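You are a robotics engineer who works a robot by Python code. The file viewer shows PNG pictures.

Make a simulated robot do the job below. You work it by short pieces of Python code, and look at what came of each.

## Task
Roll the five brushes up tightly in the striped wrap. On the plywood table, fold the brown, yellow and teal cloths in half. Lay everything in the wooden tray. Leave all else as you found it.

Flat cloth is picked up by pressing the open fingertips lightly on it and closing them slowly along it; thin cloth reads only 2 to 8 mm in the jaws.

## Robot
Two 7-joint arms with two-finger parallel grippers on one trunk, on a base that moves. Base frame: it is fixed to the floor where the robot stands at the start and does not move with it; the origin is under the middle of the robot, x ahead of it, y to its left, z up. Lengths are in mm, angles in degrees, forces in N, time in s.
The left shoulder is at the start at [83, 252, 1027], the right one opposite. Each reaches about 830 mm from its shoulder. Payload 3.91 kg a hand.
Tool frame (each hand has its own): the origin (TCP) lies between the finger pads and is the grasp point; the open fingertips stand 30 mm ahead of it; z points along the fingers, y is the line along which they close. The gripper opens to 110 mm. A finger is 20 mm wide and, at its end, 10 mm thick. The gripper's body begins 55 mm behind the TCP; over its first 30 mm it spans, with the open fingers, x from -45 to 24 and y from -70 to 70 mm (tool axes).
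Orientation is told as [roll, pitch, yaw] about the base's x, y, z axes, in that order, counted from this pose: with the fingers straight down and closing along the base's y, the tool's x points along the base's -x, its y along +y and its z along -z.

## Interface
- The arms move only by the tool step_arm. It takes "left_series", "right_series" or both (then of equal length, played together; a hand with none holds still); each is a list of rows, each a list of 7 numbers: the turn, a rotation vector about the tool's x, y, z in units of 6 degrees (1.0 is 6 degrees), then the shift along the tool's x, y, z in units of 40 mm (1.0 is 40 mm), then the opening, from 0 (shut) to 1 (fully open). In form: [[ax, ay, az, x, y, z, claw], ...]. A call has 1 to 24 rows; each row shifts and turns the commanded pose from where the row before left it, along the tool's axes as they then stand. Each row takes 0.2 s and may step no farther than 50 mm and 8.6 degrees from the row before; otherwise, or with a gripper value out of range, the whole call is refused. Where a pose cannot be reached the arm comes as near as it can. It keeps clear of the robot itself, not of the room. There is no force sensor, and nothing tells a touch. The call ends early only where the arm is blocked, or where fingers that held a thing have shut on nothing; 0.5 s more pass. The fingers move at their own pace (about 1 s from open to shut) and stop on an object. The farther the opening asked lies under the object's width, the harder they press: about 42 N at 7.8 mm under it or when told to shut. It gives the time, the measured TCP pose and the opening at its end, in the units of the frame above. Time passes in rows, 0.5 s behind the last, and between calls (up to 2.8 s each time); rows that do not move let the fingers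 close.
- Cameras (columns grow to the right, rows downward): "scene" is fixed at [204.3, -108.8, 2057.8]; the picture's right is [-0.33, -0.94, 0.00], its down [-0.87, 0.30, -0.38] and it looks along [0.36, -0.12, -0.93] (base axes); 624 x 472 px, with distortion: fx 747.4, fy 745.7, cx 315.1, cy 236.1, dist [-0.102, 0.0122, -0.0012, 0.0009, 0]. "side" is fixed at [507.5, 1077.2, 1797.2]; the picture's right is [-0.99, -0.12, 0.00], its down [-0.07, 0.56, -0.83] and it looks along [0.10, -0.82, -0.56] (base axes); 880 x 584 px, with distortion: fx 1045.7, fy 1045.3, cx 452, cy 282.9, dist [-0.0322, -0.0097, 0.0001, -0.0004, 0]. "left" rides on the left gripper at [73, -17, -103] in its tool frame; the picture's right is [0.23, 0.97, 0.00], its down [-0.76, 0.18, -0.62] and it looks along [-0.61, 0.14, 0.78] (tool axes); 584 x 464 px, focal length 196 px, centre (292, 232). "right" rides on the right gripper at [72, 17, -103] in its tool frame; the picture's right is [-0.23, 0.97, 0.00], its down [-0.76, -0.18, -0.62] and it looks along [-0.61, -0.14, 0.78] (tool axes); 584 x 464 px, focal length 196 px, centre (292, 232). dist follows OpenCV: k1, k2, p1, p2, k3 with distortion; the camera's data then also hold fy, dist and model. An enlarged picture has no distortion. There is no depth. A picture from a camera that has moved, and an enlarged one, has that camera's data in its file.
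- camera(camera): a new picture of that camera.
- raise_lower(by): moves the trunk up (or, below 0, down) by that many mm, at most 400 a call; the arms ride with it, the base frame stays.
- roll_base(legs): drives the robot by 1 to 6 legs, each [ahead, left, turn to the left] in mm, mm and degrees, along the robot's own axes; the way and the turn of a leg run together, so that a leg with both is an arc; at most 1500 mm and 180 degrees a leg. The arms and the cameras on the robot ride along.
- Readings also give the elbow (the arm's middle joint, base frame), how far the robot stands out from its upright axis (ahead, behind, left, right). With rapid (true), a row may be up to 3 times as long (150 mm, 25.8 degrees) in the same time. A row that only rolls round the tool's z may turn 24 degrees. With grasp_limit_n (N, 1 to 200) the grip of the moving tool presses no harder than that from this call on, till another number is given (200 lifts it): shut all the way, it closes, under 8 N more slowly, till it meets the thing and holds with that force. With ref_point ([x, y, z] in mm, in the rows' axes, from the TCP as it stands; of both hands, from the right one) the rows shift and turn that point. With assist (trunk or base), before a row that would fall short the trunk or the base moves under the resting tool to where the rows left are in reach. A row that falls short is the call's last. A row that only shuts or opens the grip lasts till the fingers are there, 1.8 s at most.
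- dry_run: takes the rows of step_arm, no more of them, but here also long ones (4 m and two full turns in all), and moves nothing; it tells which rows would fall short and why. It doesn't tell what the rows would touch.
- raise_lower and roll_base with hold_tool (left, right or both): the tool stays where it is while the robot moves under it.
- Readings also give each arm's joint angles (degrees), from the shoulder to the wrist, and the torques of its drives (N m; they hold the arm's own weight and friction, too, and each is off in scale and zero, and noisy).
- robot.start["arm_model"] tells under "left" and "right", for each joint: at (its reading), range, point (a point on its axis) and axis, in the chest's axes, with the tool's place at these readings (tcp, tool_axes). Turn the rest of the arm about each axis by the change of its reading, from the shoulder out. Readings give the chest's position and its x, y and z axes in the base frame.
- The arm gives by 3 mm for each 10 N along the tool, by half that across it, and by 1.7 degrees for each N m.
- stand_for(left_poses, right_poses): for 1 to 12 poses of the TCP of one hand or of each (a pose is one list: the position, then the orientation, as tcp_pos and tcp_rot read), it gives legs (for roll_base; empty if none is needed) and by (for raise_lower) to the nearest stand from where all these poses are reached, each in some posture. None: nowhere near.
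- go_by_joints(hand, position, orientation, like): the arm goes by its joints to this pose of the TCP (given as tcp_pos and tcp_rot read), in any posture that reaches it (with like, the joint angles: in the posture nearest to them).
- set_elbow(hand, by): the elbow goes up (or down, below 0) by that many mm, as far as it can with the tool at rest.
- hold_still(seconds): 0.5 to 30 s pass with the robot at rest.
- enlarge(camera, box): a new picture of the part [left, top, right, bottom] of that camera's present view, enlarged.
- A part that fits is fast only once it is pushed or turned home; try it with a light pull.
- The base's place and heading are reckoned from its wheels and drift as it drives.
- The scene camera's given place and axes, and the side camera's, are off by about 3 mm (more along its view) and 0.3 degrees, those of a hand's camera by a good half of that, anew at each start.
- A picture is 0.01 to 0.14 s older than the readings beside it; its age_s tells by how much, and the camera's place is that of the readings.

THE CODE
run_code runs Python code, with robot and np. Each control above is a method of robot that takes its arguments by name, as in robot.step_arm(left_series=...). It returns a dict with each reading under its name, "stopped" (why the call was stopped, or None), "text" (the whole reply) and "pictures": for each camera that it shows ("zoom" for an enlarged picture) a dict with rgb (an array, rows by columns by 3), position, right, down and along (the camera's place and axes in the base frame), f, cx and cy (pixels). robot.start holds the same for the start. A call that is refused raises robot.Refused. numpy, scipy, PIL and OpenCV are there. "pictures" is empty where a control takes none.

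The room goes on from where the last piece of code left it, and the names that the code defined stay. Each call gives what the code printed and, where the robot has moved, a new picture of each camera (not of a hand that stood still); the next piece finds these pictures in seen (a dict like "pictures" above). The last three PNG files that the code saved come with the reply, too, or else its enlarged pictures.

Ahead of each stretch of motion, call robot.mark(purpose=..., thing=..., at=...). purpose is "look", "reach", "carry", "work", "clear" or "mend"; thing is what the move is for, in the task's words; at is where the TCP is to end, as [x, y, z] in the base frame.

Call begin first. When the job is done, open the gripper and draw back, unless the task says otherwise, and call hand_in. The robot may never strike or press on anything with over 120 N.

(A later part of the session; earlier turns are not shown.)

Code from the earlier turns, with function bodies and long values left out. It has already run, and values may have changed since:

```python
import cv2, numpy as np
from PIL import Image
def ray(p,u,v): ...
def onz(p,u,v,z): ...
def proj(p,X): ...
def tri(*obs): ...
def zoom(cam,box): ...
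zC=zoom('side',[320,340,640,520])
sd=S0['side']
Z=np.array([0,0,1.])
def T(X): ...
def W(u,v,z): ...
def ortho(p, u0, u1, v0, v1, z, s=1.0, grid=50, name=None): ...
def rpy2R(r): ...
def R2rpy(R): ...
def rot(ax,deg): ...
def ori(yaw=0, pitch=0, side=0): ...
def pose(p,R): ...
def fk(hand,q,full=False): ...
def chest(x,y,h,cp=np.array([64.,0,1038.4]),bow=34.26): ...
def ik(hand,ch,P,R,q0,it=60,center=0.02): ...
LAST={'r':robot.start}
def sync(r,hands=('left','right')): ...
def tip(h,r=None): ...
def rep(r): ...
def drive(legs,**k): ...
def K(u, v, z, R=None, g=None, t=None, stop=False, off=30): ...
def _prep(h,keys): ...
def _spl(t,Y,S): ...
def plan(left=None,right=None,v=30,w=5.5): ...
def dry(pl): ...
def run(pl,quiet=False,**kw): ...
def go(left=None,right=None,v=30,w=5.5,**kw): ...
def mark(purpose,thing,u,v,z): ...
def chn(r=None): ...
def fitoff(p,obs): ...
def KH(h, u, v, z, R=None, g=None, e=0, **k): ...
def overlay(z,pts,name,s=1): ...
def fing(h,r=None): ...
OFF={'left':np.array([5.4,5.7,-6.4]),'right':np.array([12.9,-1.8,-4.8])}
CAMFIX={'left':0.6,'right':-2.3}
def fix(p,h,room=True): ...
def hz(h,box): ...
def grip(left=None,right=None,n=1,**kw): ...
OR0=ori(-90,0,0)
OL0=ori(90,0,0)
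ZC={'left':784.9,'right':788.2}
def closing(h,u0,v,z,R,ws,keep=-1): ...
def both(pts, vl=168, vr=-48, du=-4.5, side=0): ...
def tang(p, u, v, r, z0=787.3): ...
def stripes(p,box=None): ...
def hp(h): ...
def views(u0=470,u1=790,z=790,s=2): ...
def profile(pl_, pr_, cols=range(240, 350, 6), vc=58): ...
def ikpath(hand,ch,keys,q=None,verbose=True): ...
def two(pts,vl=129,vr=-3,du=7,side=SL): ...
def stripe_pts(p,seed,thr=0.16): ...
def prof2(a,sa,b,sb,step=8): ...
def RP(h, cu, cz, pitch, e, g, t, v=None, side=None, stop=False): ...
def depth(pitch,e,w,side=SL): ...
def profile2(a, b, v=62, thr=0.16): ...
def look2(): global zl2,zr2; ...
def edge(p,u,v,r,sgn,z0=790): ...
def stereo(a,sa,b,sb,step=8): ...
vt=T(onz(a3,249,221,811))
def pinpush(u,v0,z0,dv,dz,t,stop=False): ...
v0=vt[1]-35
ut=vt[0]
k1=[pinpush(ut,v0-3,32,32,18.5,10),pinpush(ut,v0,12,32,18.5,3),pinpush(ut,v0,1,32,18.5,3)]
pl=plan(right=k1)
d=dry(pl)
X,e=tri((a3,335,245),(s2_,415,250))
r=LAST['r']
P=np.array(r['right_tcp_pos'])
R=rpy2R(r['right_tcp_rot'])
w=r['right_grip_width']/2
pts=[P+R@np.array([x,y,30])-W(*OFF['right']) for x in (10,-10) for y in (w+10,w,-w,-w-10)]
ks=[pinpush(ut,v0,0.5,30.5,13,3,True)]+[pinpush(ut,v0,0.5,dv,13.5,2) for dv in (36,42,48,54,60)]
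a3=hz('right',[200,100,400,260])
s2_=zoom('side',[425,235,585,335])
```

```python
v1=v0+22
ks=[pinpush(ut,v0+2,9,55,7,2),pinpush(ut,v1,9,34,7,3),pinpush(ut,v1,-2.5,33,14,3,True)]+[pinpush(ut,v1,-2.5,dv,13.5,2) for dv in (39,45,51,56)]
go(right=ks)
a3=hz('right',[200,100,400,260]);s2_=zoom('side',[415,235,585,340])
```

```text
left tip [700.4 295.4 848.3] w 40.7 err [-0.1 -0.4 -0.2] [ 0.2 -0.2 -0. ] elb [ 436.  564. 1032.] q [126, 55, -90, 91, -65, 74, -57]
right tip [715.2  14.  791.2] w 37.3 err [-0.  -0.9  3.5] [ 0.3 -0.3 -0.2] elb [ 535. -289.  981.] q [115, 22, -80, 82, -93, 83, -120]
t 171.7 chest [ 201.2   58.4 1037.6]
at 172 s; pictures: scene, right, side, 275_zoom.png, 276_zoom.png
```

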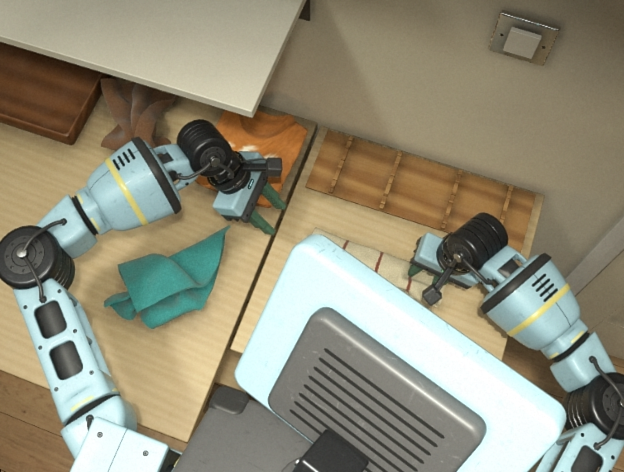

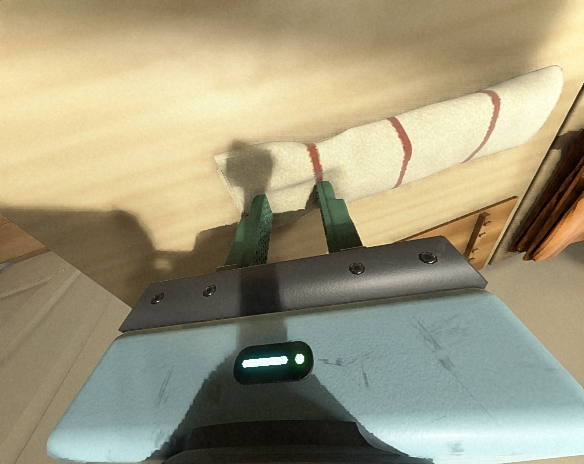

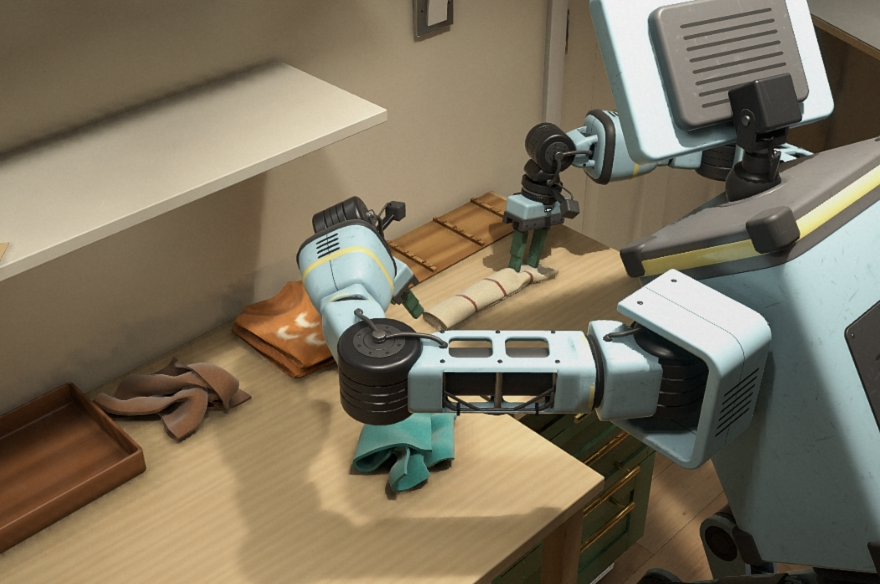

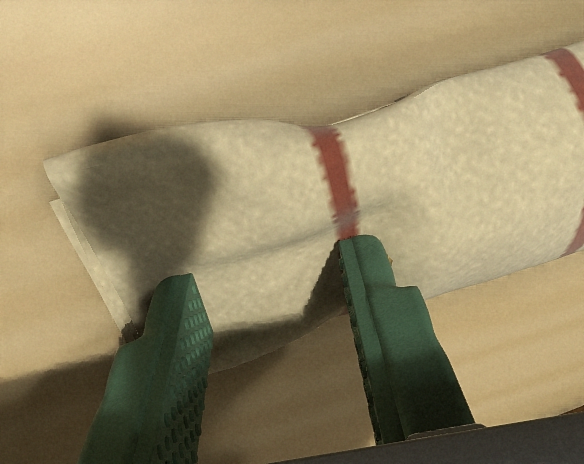

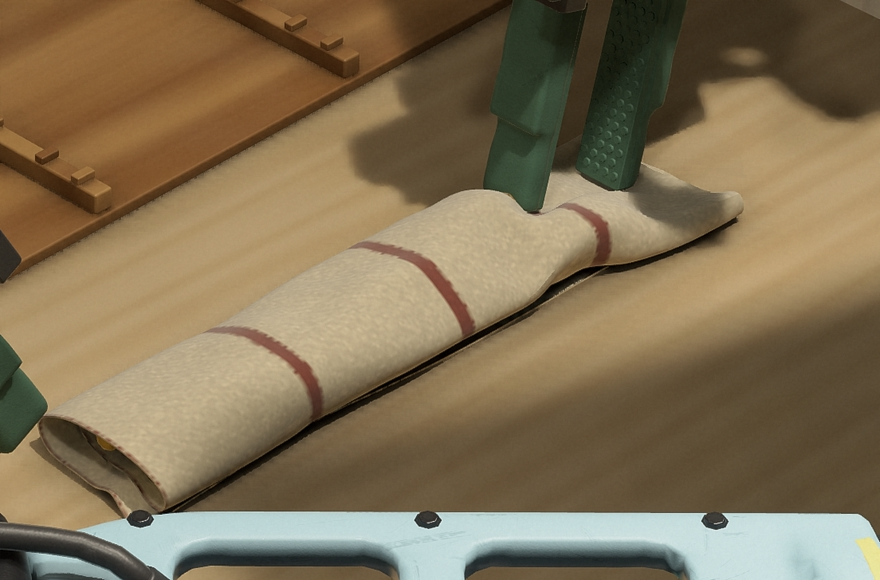

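```python
mark('clear','rolled wrap',690,-40,890)
go(right=[pinpush(ut,v1,6,48,13.5,2),pinpush(ut-5,v1-5,40,48,13,3),KH('right',670,-40,ZC['right']+85,ori(0,0,-8),30,t=3)])
s2_=zoom('side',[415,235,585,340]);c2=zoom('scene',[320,215,470,320]);b=hz('left',[240,60,380,170])
```

```text
left tip [700.6 295.4 848.1] w 40.7 err [ 0.1 -0.4 -0.4] [ 0.2 -0.2 -0. ] elb [ 436.  564. 1032.] q [126, 55, -90, 91, -65, 74, -57]
right tip [682.6 -41.8 869.7] w 28.1 err [-0.3 -0.   1.3] [ 0.1 -0.  -0.1] elb [ 523. -330. 1024.] q [123, 29, -77, 93, -87, 95, -116]
t 174.0 chest [ 201.5   58.5 1037.6]
at 174 s; pictures: scene, right, side, 279_zoom.png, 280_zoom.png, 281_zoom.png
```

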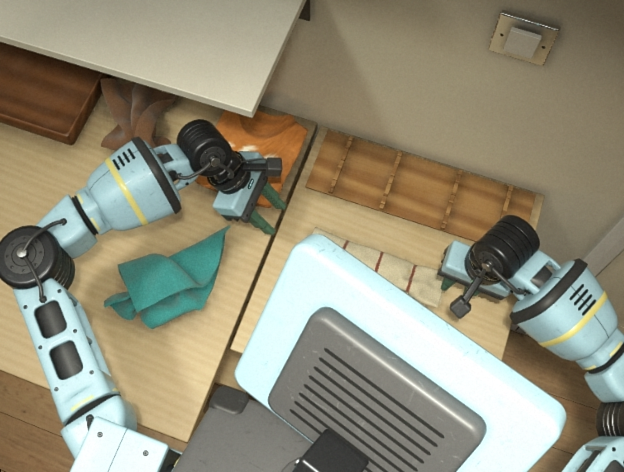

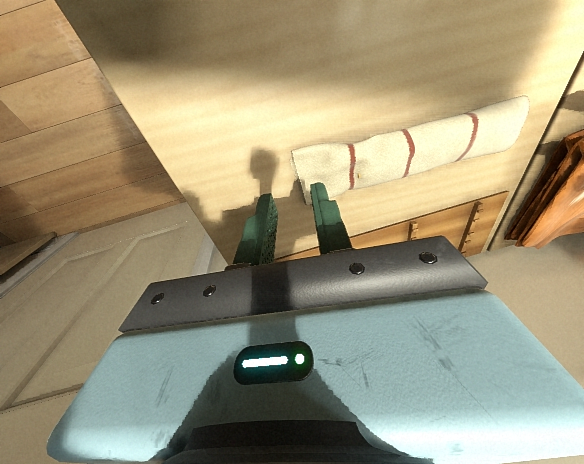

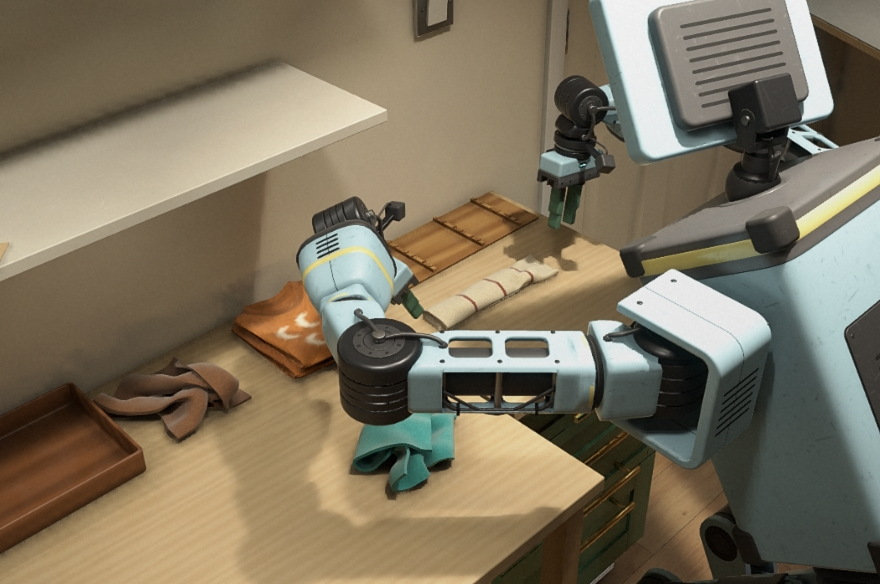

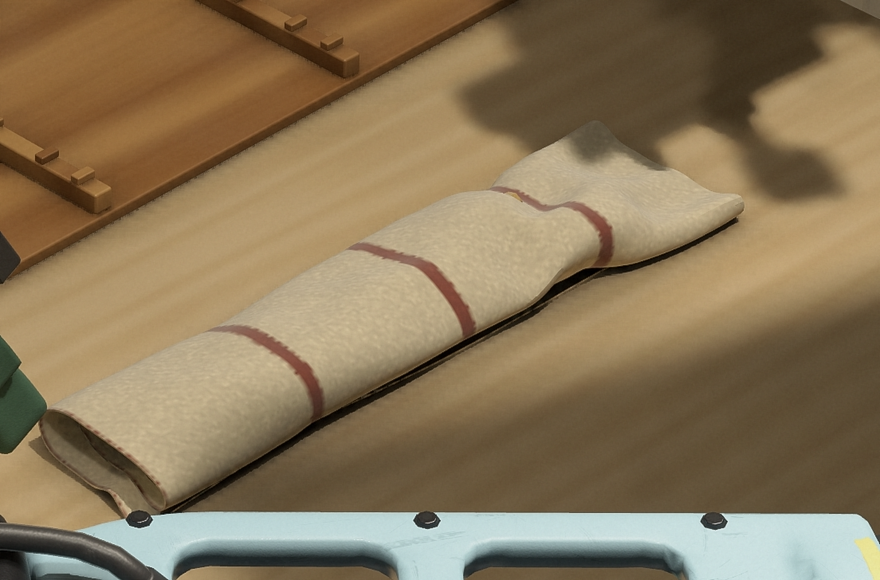

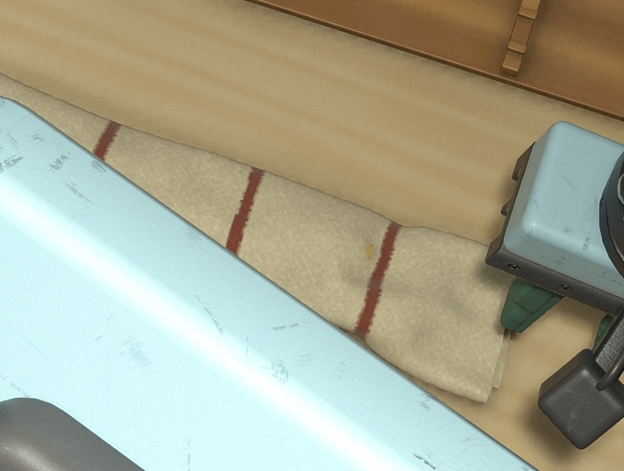

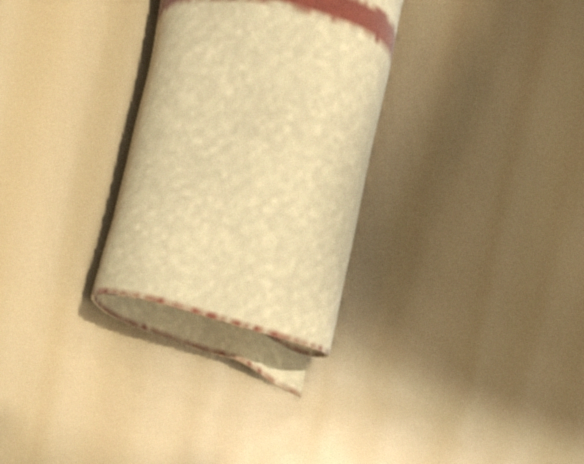

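```python
t1=zoom('scene',[95,215,245,335]);t2=zoom('scene',[85,65,195,175]);t3=zoom('side',[80,345,265,455])
```

```text
at 174 s; pictures: 283_zoom.png, 284_zoom.png, 285_zoom.png
```

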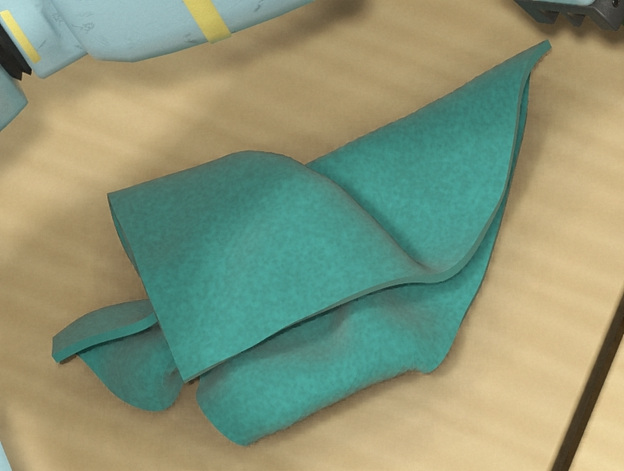

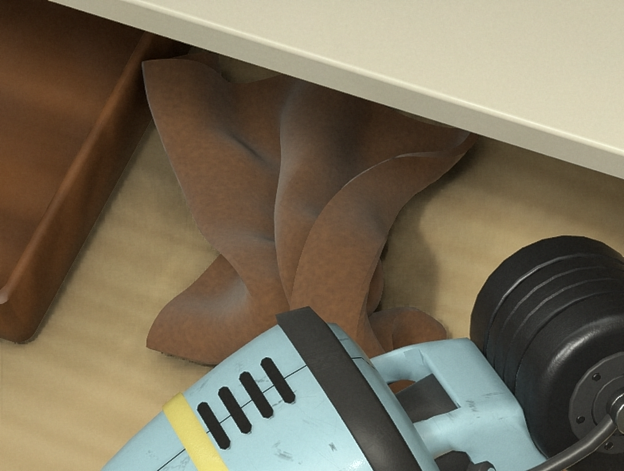

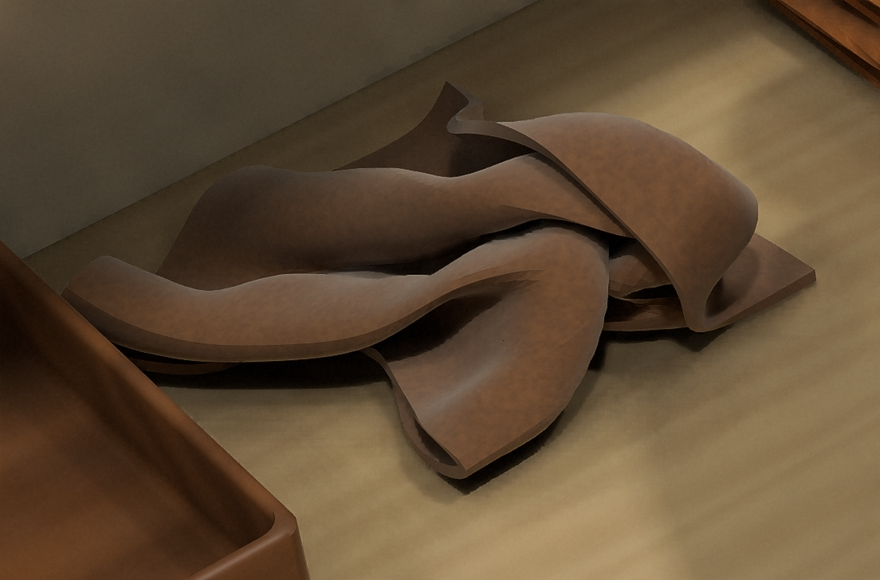

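```python
import os,glob
fs=sorted(glob.glob('*.png'));print(len(fs),[f for f in fs if f[:3].isdigit() and 155<=int(f[:3])<=170])
f=[f for f in fs if 'right' in f and f[:3].isdigit() and 156<=int(f[:3])<=161]
print(f)
if f: print(Image.open(f[0]).info)
k1=hz('left',[470,60,584,230])
k2=zoom('side',[520,400,760,584])
```

```text
5 []
[]
at 174 s; pictures: 286_zoom.png, 287_zoom.png
```

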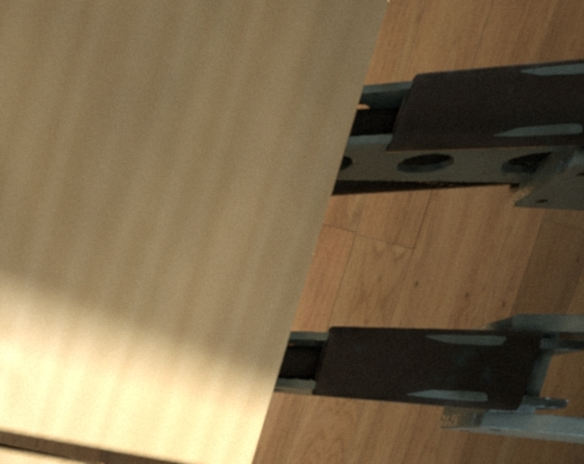

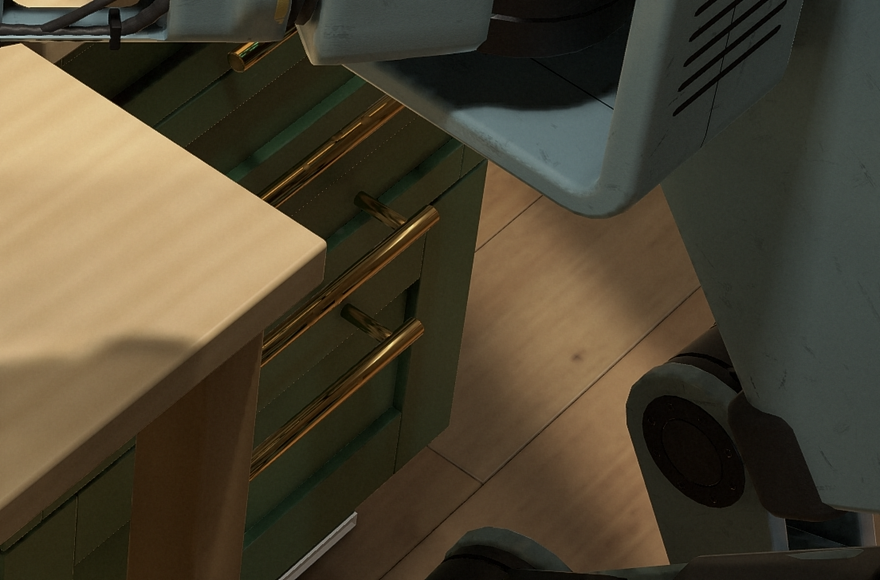

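```python
sA=dict(sd);sA['position']=np.array(sd['position'])-W(212.2,-29.1,0)
sB=dict(k2);sB['position']=np.array(k2['position'])-W(138.6,60.2,0)
X,e=tri((sA,712,495),(sB,692,450));print('right knee',T(X),e)
for v in (100,130,160):
    o,d=ray(sA,628,568);t=(v-T(o)[1])/T(d)[1];print('left knee disc',T(o+d*t));o,d=ray(sA,611,550);t=(v-T(o)[1])/T(d)[1];print(' front',T(o+d*t))
print('leg top',[T(o+d*((330-T(o)[0])/T(d)[0])) for o,d in [ray(k2,135,440),ray(k2,262,335)]])
for uu in (700,780,860):
    r=robot.stand_for(left_poses=[pose(W(uu,640,820),OL0)],right_poses=[pose(W(uu,380,820),OR0)]);print(uu,r['text'].replace('\n',' '))
```

```text
right knee [ 138.4 -103.3  401.3] [1.8, 1.8]
left knee disc [169.2 100.  343.5]
 front [209.  100.  358.1]
left knee disc [150.8 130.  383.7]
 front [189.5 130.  397.9]
left knee disc [132.5 160.  423.9]
 front [170.1 160.  437.7]
leg top [array([330. , 381.3, 699.6]), array([330. , 294.9, 701.2])]
700 legs: [[0.0, 525.0, 0.0]] by: 0.0
780 legs: [[75.0, 600.0, 0.0]] by: 100.0
860 legs: None by: None
at 174 s; pictures: scene, side
```

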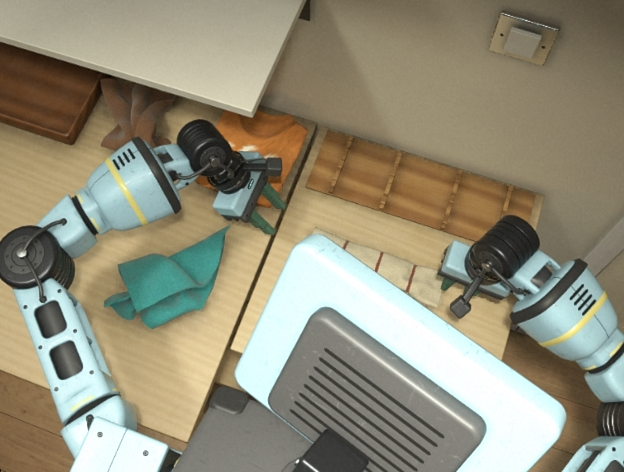

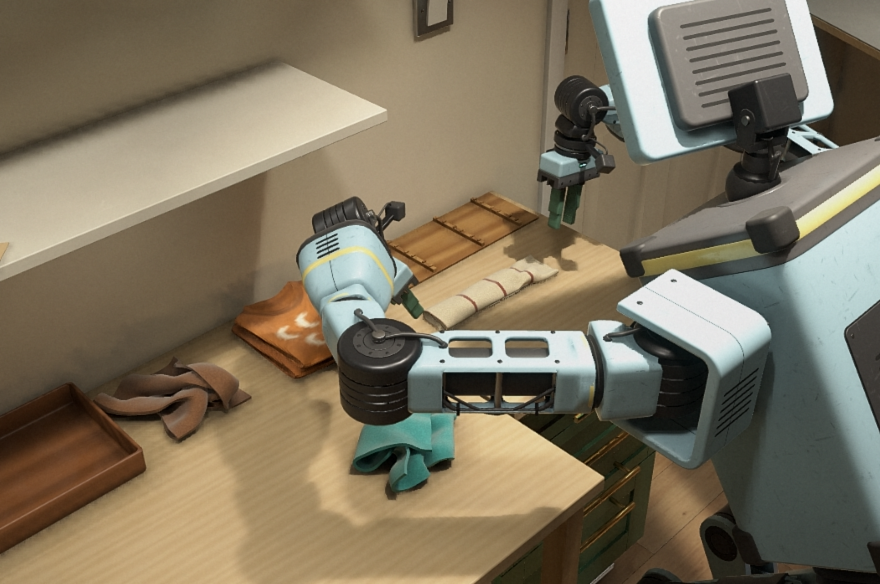

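```python
TA=tri((t1,186,379),(zC,305,346));TB=tri((t1,548,44),(zC,160,99));TC=tri((t1,56,360),(zC,238,411));TL=tri((t1,108,194),(zC,91,375));TM=tri((t1,425,272),(zC,306,203));TN=tri((t1,245,444),(zC,368,368));TO=tri((t1,430,372),(zC,376,250))
for n,x in zip('ABCLMNO',(TA,TB,TC,TL,TM,TN,TO)):print(n,T(x[0]),x[1])
# hands to where they will hover over the cloth after the drive (base goes -48, +450)
sh=np.array([-48,450,0])
L=[KH('left',*(np.array([500,590,915])-sh),ori(90,25,10),40,t=9)]
Rr=[KH('right',*(np.array([660,370,915])-sh),ori(0,0,0),45,t=9)]
pl=plan(left=L,right=Rr);d=dry(pl)
if 'every row' in d['text']:
    mark('reach','teal cloth',490,595,935);run(pl)
    drive([[-48,60,0],[0,390,0]])
```

```text
A [467.7 457.3 823. ] [2.5, 2.5]
B [675.5 371.1 809.9] [2.1, 2.1]
C [454.9 513.4 827.3] [2.1, 2.1]
L [539.1 534.2 806.2] [2.6, 2.6]
M [550.6 378.9 816.6] [1.9, 1.9]
N [454.  427.9 798.1] [2.4, 2.4]
O [513.2 363.5 797.8] [2.7, 2.7]
dry 9 rows: every row is in reach
left tip [552.9 146.1 908.2] w 40.7 err [-0.6  0.5 -0.4] [-0.  -0.1 -0. ] elb [ 481.  491. 1125.] q [145, 38, -93, 138, -98, 79, 11]
right tip [720.7 -81.1 911.2] w 46.0 err [-0.2  0.6  1. ] [ 0.2 -0.  -0.3] elb [ 528. -312. 1058.] q [129, 26, -79, 81, -88, 103, -124]
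t 176.3 chest [ 201.2   58.6 1038.5]
STOPPED stopped in leg 2: the robot was blocked (the scanner: something stands in the base's way); the commanded pose is now the measured one
left tip [505.2 226.9 907.9] w 40.7 err [0. 0. 0.] [0. 0. 0.] elb [ 433.  572. 1125.] q [145, 38, -93, 138, -98, 79, 11]
right tip [672.9   0.1 911.3] w 46.0 err [0. 0. 0.] [0. 0. 0.] elb [ 480. -231. 1058.] q [129, 26, -79, 81, -88, 103, -124]
t 179.8 chest [ 153.4  139.4 1038.5]
base [ 89.4 138.4   0. ] -39.2 [640.0, 320.0, 500.0, 450.0]
at 180 s; pictures: scene, right, left, side
```

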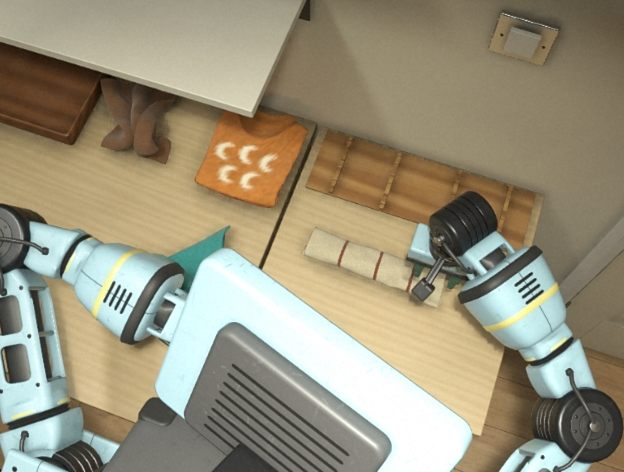

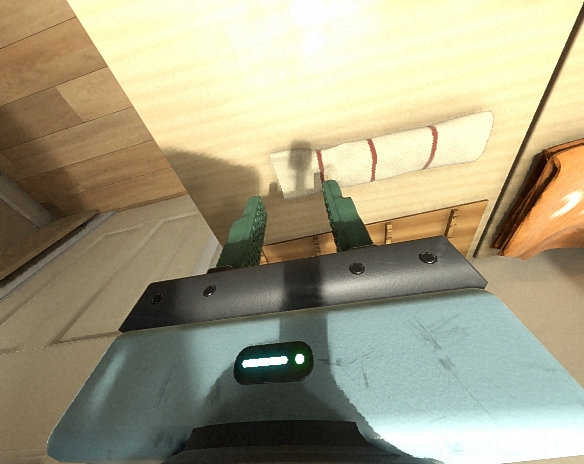

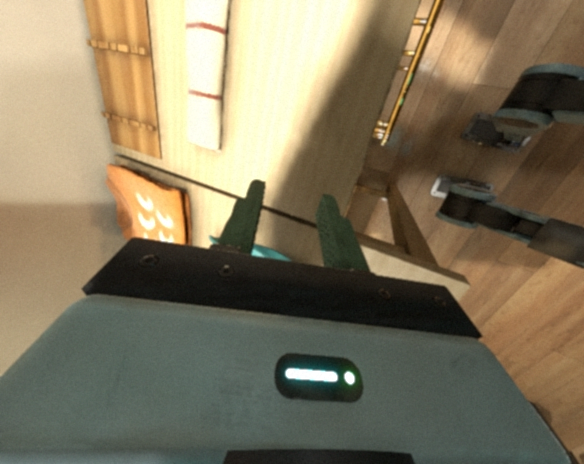

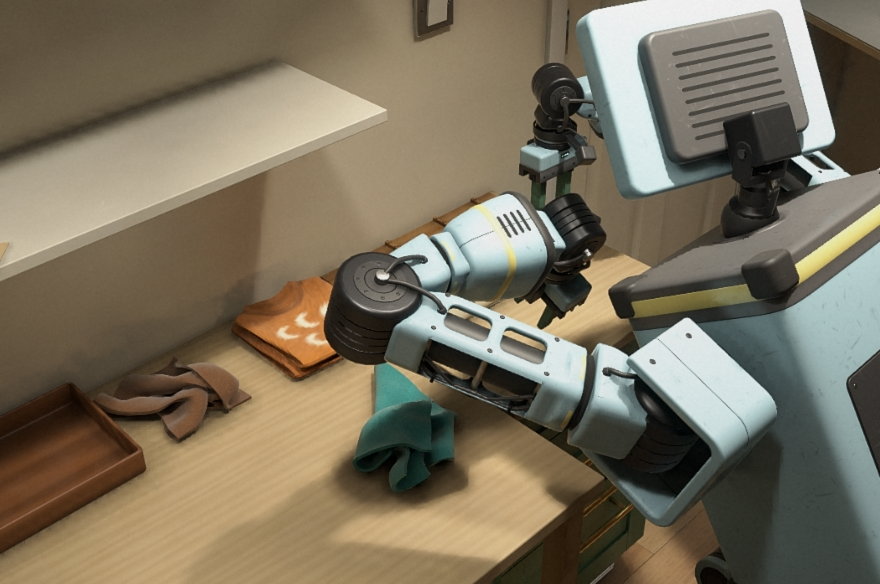

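```python
k1=hz('left',[340,90,584,290]);pl_=fix(seen['left'],'left')
print(T(pl_['position']))
for nm,px,zs in [('foot tip',(432,187),(0,30,60)),('knee',(438,212),(350,400,450)),('knee R',(498,110),(400,)),('leg foot a',(358,182),(0,)),('leg foot b',(390,182),(0,))]:
    print(nm,[T(onz(pl_,*px,z)) for z in zs])
```

```text
[ 454.1  173.7 1051.4]
foot tip [array([180.2, 265.7,   0. ]), array([188., 263.,  30.]), array([195.8, 260.4,  60. ])]
knee [array([221.7, 298.3, 350. ]), array([238.3, 289.4, 400. ]), array([254.8, 280.5, 450. ])]
knee R [array([245. ,  38.1, 400. ])]
leg foot a [array([487.8, 338.2,   0. ])]
leg foot b [array([350. , 295.5,   0. ])]
at 180 s; pictures: 296_zoom.png
```

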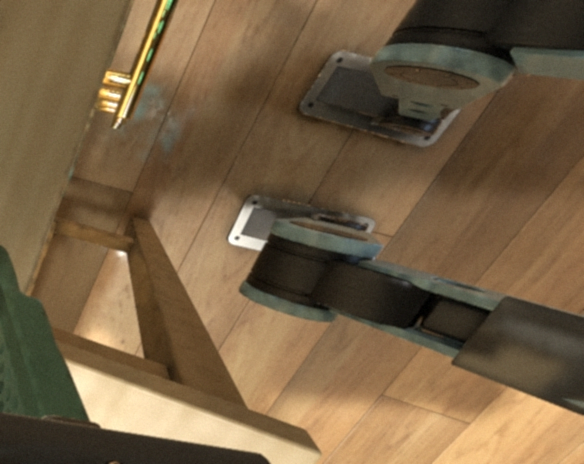

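```python
mark('reach','teal cloth',440,595,935)
r=drive([[-55,15,0],[0,350,0]])
```

```text
left tip [449.8 598.9 908. ] w 40.7 err [0. 0. 0.] [0. 0. 0.] elb [ 376.  943. 1125.] q [145, 38, -93, 138, -98, 79, 11]
right tip [618.3 372.7 911.4] w 46.0 err [0. 0. 0.] [0. 0. 0.] elb [ 427.  140. 1058.] q [129, 26, -79, 81, -88, 103, -124]
t 183.8 chest [  98.2  509.9 1038.6]
base [ 33.4 509.1   0. ] -38.7 [640.0, 320.0, 500.0, 440.0]
at 184 s; pictures: scene, right, left, side
```

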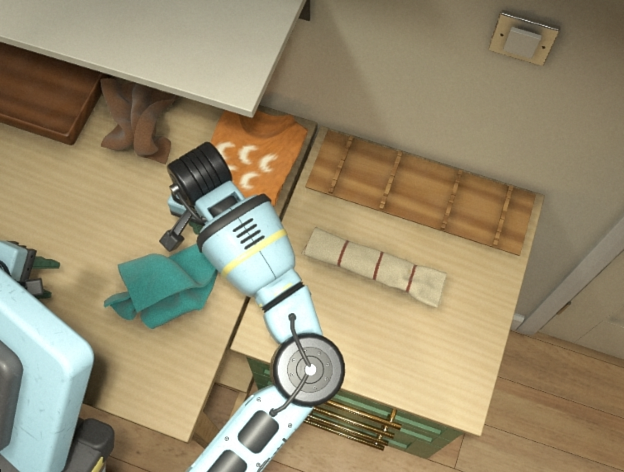

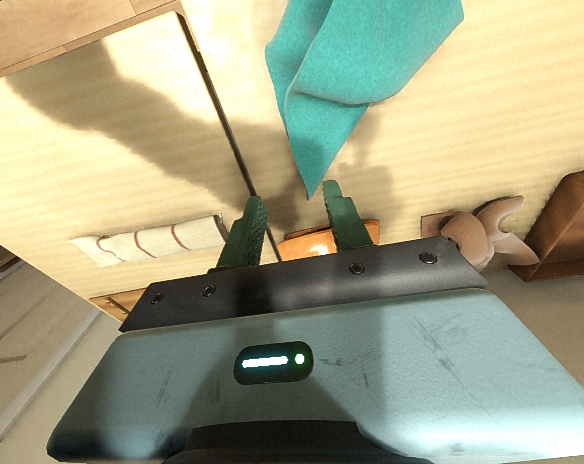

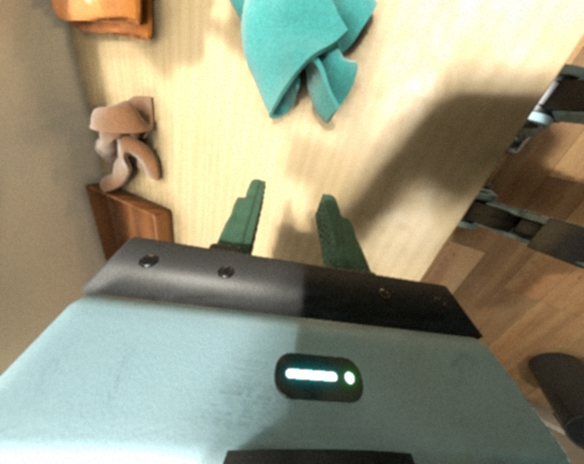

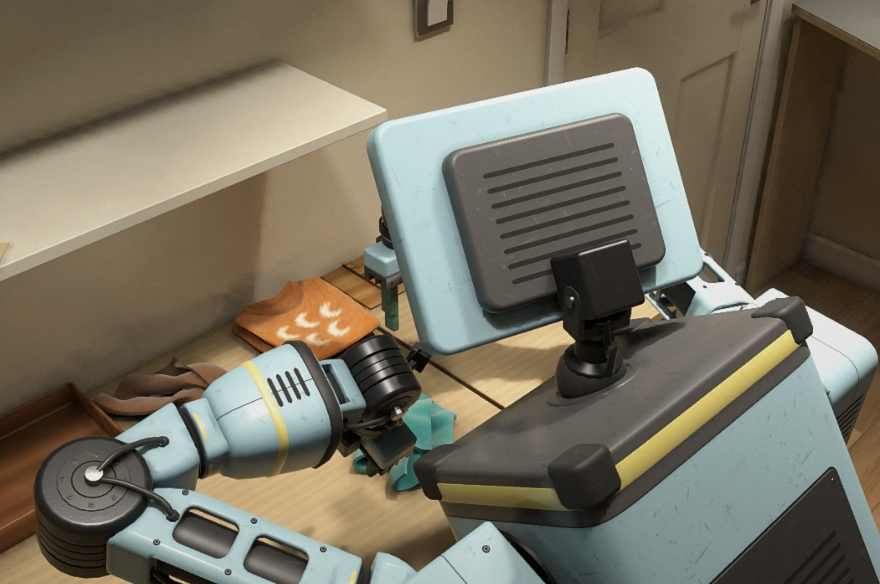

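```python
zl=zoom('left',[220,0,390,135]);zr=zoom('right',[230,0,480,215]);rl=zoom('scene',[295,215,455,325])
```

```text
at 184 s; pictures: 299_zoom.png, 300_zoom.png, 301_zoom.png
```

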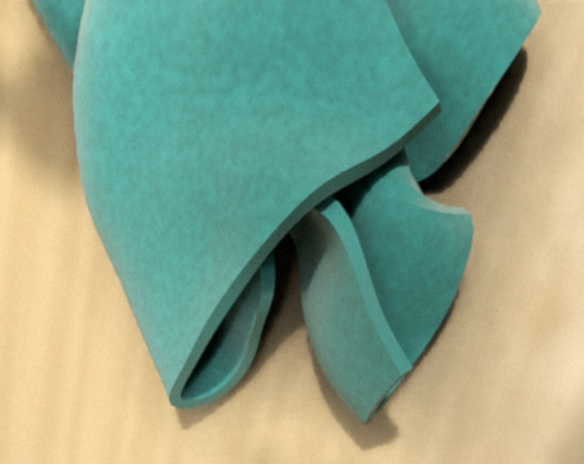

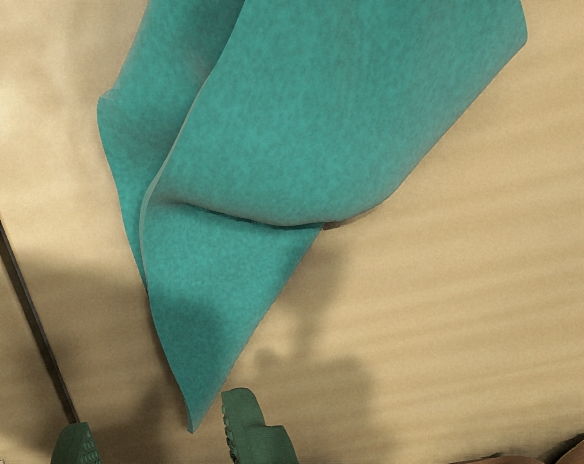

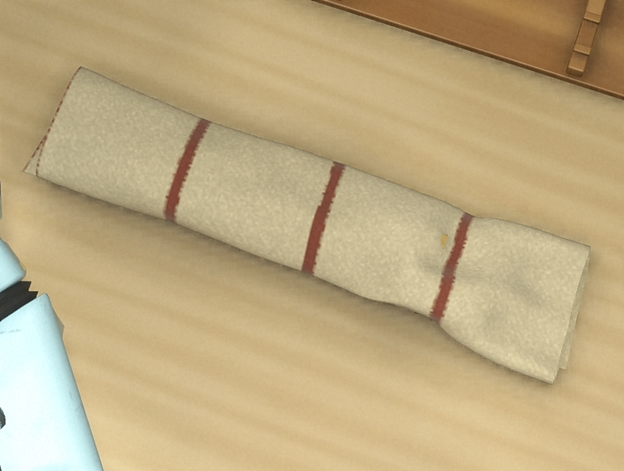

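```python
import inspect
print(OFF, CAMFIX)
print(fitoff(fix(zl,'left',room=False),[(TA[0],438,104),(TC[0],411,371),(TL[0],177,405),(TN[0],540,12)]))
print(fitoff(fix(zr,'right',room=False),[(TB[0],191,432),(TL[0],526,40),(TO[0],98,97),(TM[0],143,215)]))
from PIL import Image
a=robot.camera(camera='left')['pictures']['left']; b=robot.camera(camera='right')['pictures']['right']; c=robot.camera(camera='scene')['pictures']['scene']
Image.fromarray(np.hstack([a['rgb'],b['rgb']])).save('h.png'); Image.fromarray(c['rgb']).save('s.png')
Image.fromarray(np.hstack([zl['rgb'][:460],zr['rgb'][:460]])).save('z.png')
```

```text
{'left': array([ 5.4,  5.7, -6.4]), 'right': array([12.9, -1.8, -4.8])} {'left': 0.6, 'right': -2.3}
(array([-1.8, 12.2, -5.3]), [1.2, 0.3, 2.4, 1.3])
(array([ 8. ,  3.8, -3.7]), [4.2, 3.6, 1.7, 7.3])
at 184 s; pictures: h.png, s.png, z.png
```

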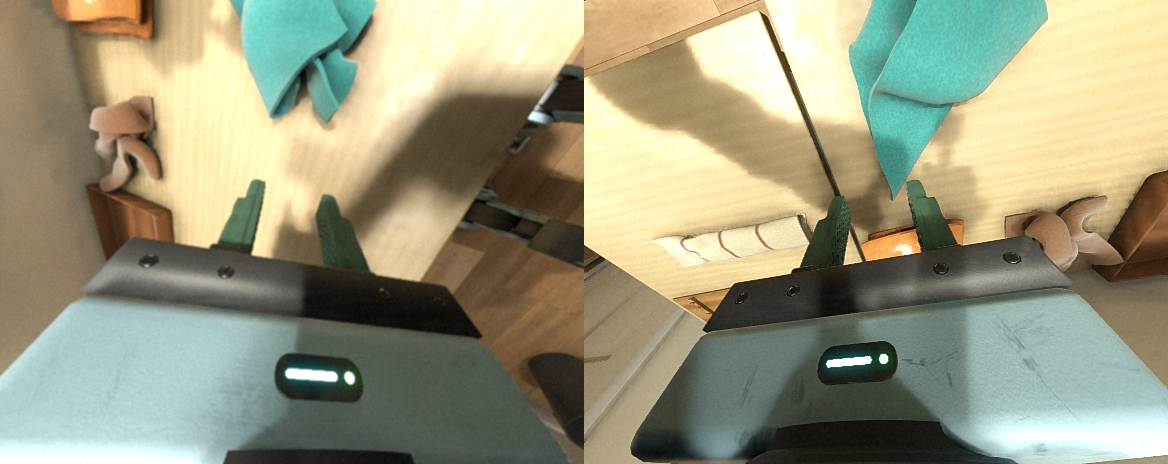

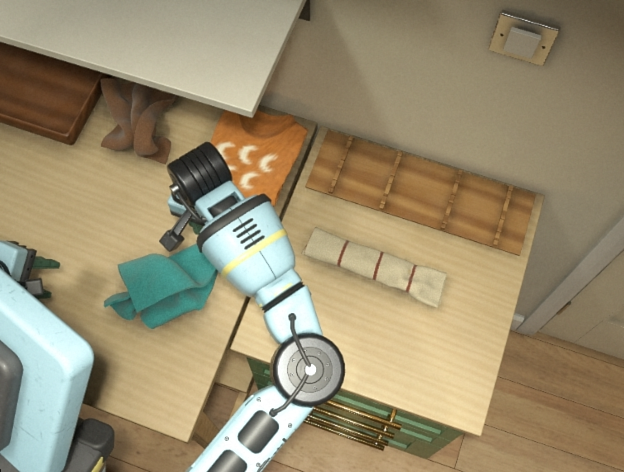

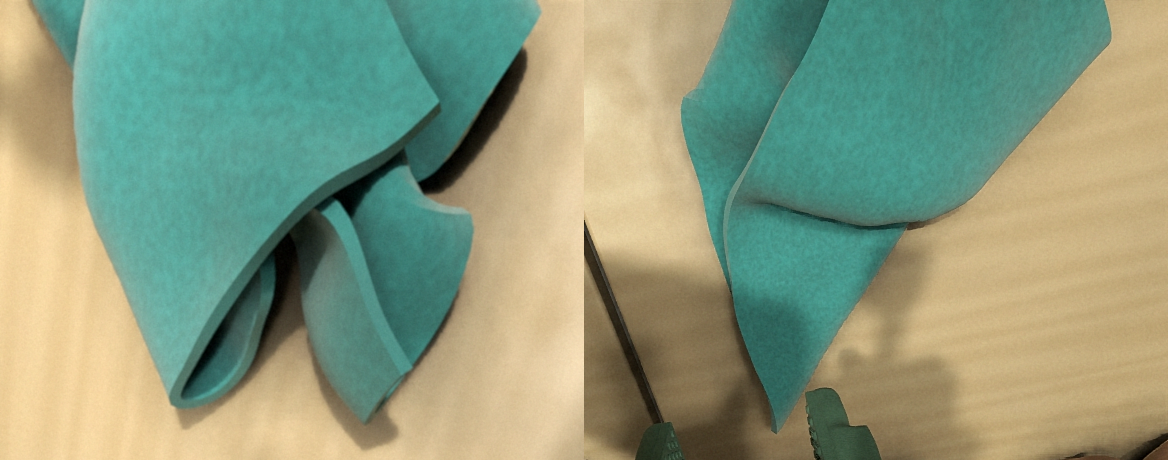

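```python
OFF['left']=np.array([-1.5,12,-5.8]);OFF['right']=np.array([7.5,3.8,-4.3])
s1=zoom('scene',[90,220,240,340])
l1=hz('left',[210,0,400,150]); r1=hz('right',[240,0,490,210])
Image.fromarray(s1['rgb']).save('a.png')
Image.fromarray(zC['rgb']).save('b.png')
Image.fromarray(np.hstack([l1['rgb'][:460],r1['rgb'][:460]])).save('c.png')
print(s1['rgb'].shape,l1['rgb'].shape,r1['rgb'].shape)
for n,X in zip('ABCLMNO',(TA,TB,TC,TL,TM,TN,TO)): print(n,T(X[0]).round(1),X[1],np.round(proj(s1,X[0])),np.round(proj(r1,X[0])))
```

```text
(471, 624, 3) (464, 584, 3) (464, 584, 3)
A [467.7 457.3 823. ] [2.5, 2.5] [[205. 353.]] [[ 326. -226.]]
B [675.5 371.1 809.9] [2.1, 2.1] [[567.  20.]] [[160. 443.]]
C [454.9 513.4 827.3] [2.1, 2.1] [[ 76. 335.]] [[ 578. -433.]]
L [539.1 534.2 806.2] [2.6, 2.6] [[127. 169.]] [[507.  52.]]
M [550.6 378.9 816.6] [1.9, 1.9] [[444. 248.]] [[125. 201.]]
N [454.  427.9 798.1] [2.4, 2.4] [[264. 419.]] [[ 204. -210.]]
O [513.2 363.5 797.8] [2.7, 2.7] [[449. 346.]] [[ 69. 103.]]
at 184 s; pictures: a.png, b.png, c.png
```

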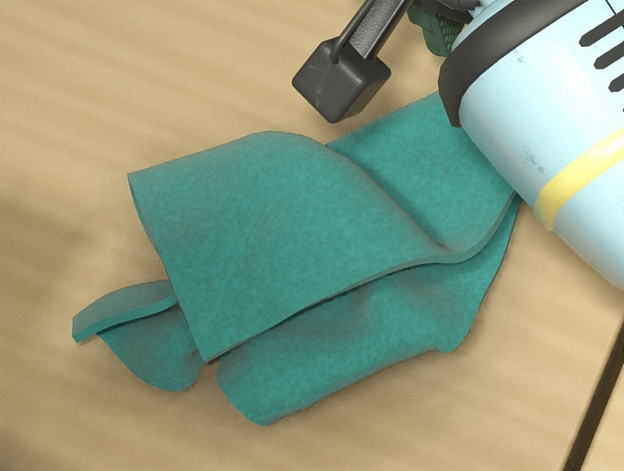

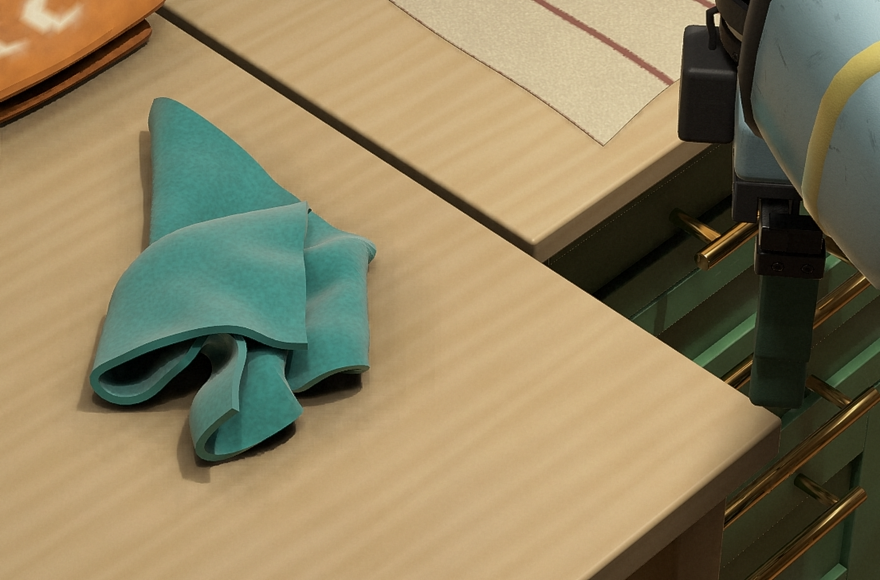

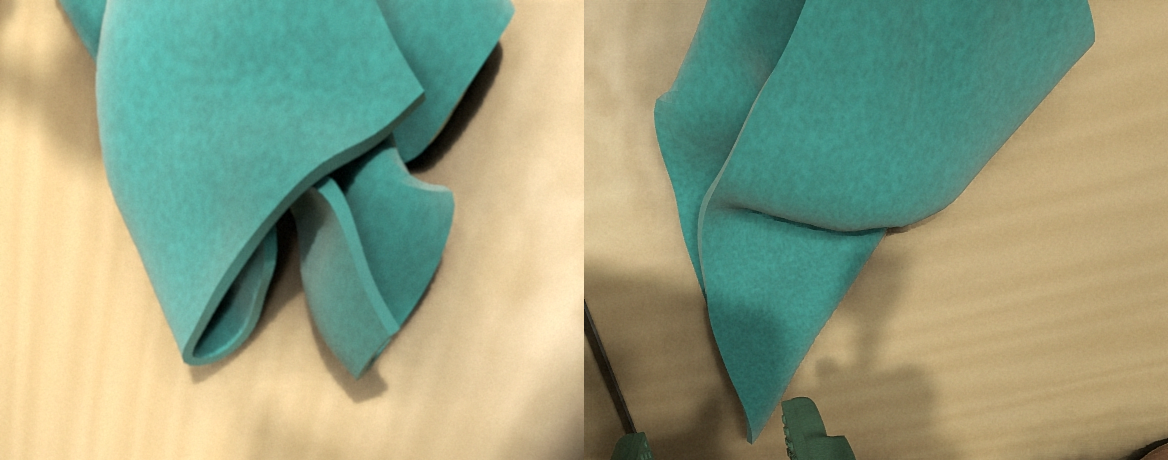

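```python
s2=zoom('scene',[100,275,180,335])
l2=hz('left',[300,5,390,77])
Image.fromarray(s2['rgb']).save('a.png')
Image.fromarray(zC['rgb'][280:480,170:400]).resize((920,800),Image.BICUBIC).save('b.png')
Image.fromarray(l2['rgb']).save('c.png')
print(np.round(proj(s2,TA[0])),np.round(proj(l2,TA[0])),(proj(zC,TA[0])-[170,280])*4)
```

```text
[[293. 276.]] [[310. 174.]] [[559.  272.3]]
at 184 s; pictures: a.png, b.png, c.png
```

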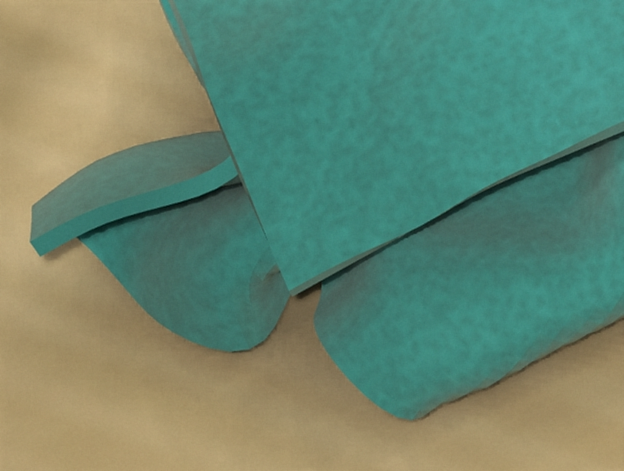

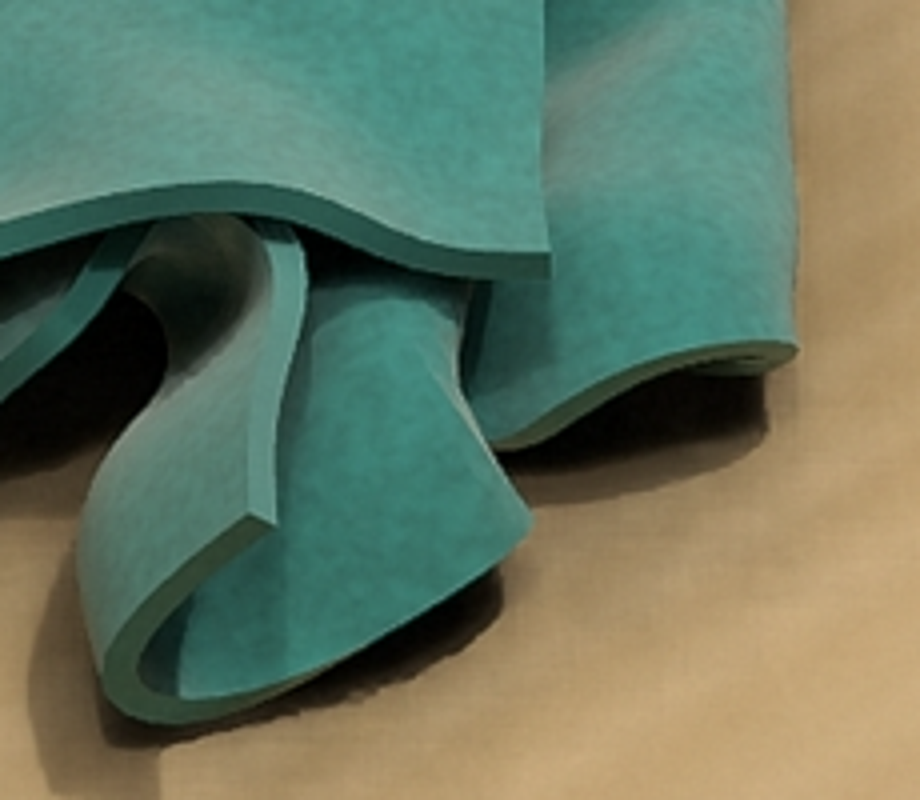

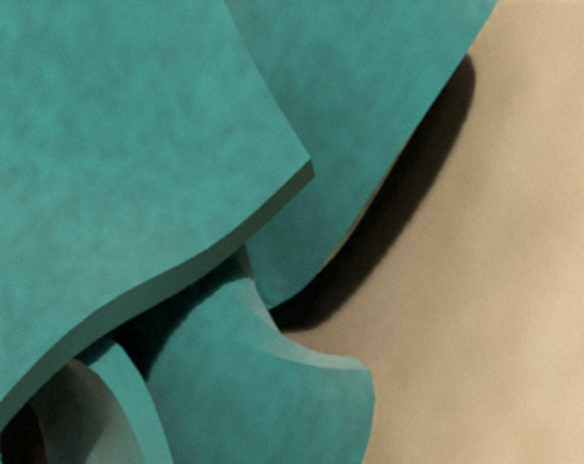

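```python
def c2(x,y): return (zC,170+x/4,280+y/4)
for n,o in dict(ridge=[(l2,240,262),c2(462,295)],foot=[(l2,274,312),c2(490,447),(s2,316,322)],tipA=[(l2,313,166),c2(550,264),(s2,292,294)],Cl=[(l2,370,372),c2(532,520),(s2,250,350)],Ctop=[(l2,118,343),c2(297,240)]).items():
    X,e=tri(*o);print(n,T(X).round(1),e)
print([ (T(onz(r1,x,y,z)).round()) for x,y,z in ((166,441,810),(122,300,790),(112,205,820),(305,230,790),(230,340,790))])
Image.fromarray(t1['rgb']).save('a.png')
r2=hz('right',[270,110,360,210]);Image.fromarray(r2['rgb']).save('c.png')
```

```text
ridge [475.  466.5 820.5] [0.1, 0.1]
foot [472.5 461.4 790.8] [3.9, 3.1, 6.9]
tipA [466.6 456.9 823.8] [0.8, 2.3, 3.0]
Cl [456.6 469.5 796.3] [0.7, 2.5, 3.1]
Ctop [487.3 480.9 830.7] [1.1, 1.1]
[array([675., 375., 810.]), array([594., 366., 790.]), array([550., 373., 820.]), array([584., 464., 790.]), array([629., 422., 790.])]
at 184 s; pictures: a.png, c.png
```

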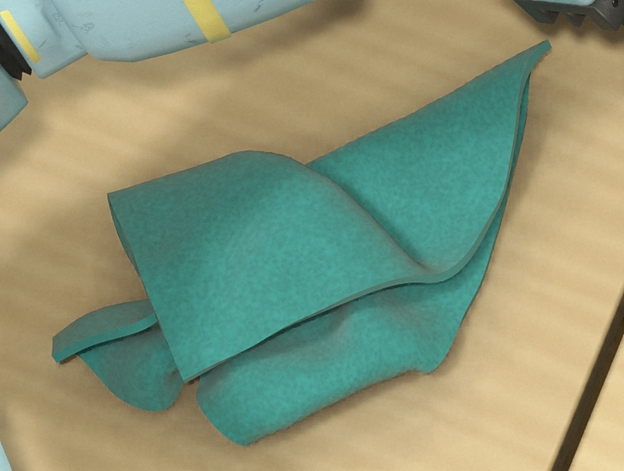

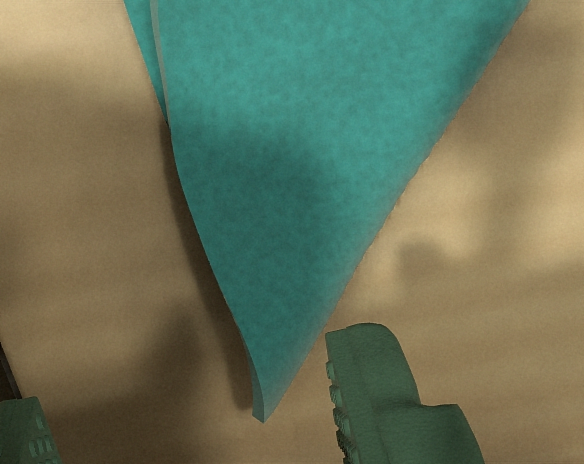

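```python
RA=rot(Z,20)@ori(90,55,0); RB=ori(-20,0,0)
aA=np.array([np.cos(np.radians(20)),np.sin(np.radians(20)),0]);bA=np.array([-aA[1],aA[0],0]);zz=np.array([0,0,1.])
nA=np.cos(np.radians(55))*aA+np.sin(np.radians(55))*zz
A0=np.array([467,457,0.]);Plow=A0+15*aA-9*bA+807*zz
cA=Plow+20*nA;preA=cA-32*aA+17*zz
print(T(RA[:,2]),T(RA[:,1]),T(RA[:,0]),cA,preA)
pl=plan(left=[KH('left',*(preA+[-12,35,45]),rot(Z,10)@ori(90,47,3),40),KH('left',*preA,RA,40)],
        right=[KH('right',650,377,870,ori(-14,0,0),42),KH('right',660,379,838,RB,40)])
d=dry(pl);print(d['text'][:700],len(pl['left'][0]))
```

```text
[ 0.8  0.3 -0.6] [-0.5 -0.2 -0.8] [ 0.3 -0.9 -0. ] [495.  457.6 823.4] [464.9 446.7 840.4]
dry 8 rows: left hand would fall short: row 8 (row 8: the arm would meet the robot's body; short by 11.0 mm and 2.0 degrees; the last pose is in reach with the trunk moved by 150.0 mm; with assist the robot looks for a place from which the rows are in reach)
left hand would fall short: row 8 (row 8: the arm would meet the robot's body; short by 11.0 mm and 2.0 degrees; the last pose is in reach with the trunk moved by 150.0 mm; with assist the robot looks for a place from which the rows are in reach) 8
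at 184 s; pictures: scene, side
```

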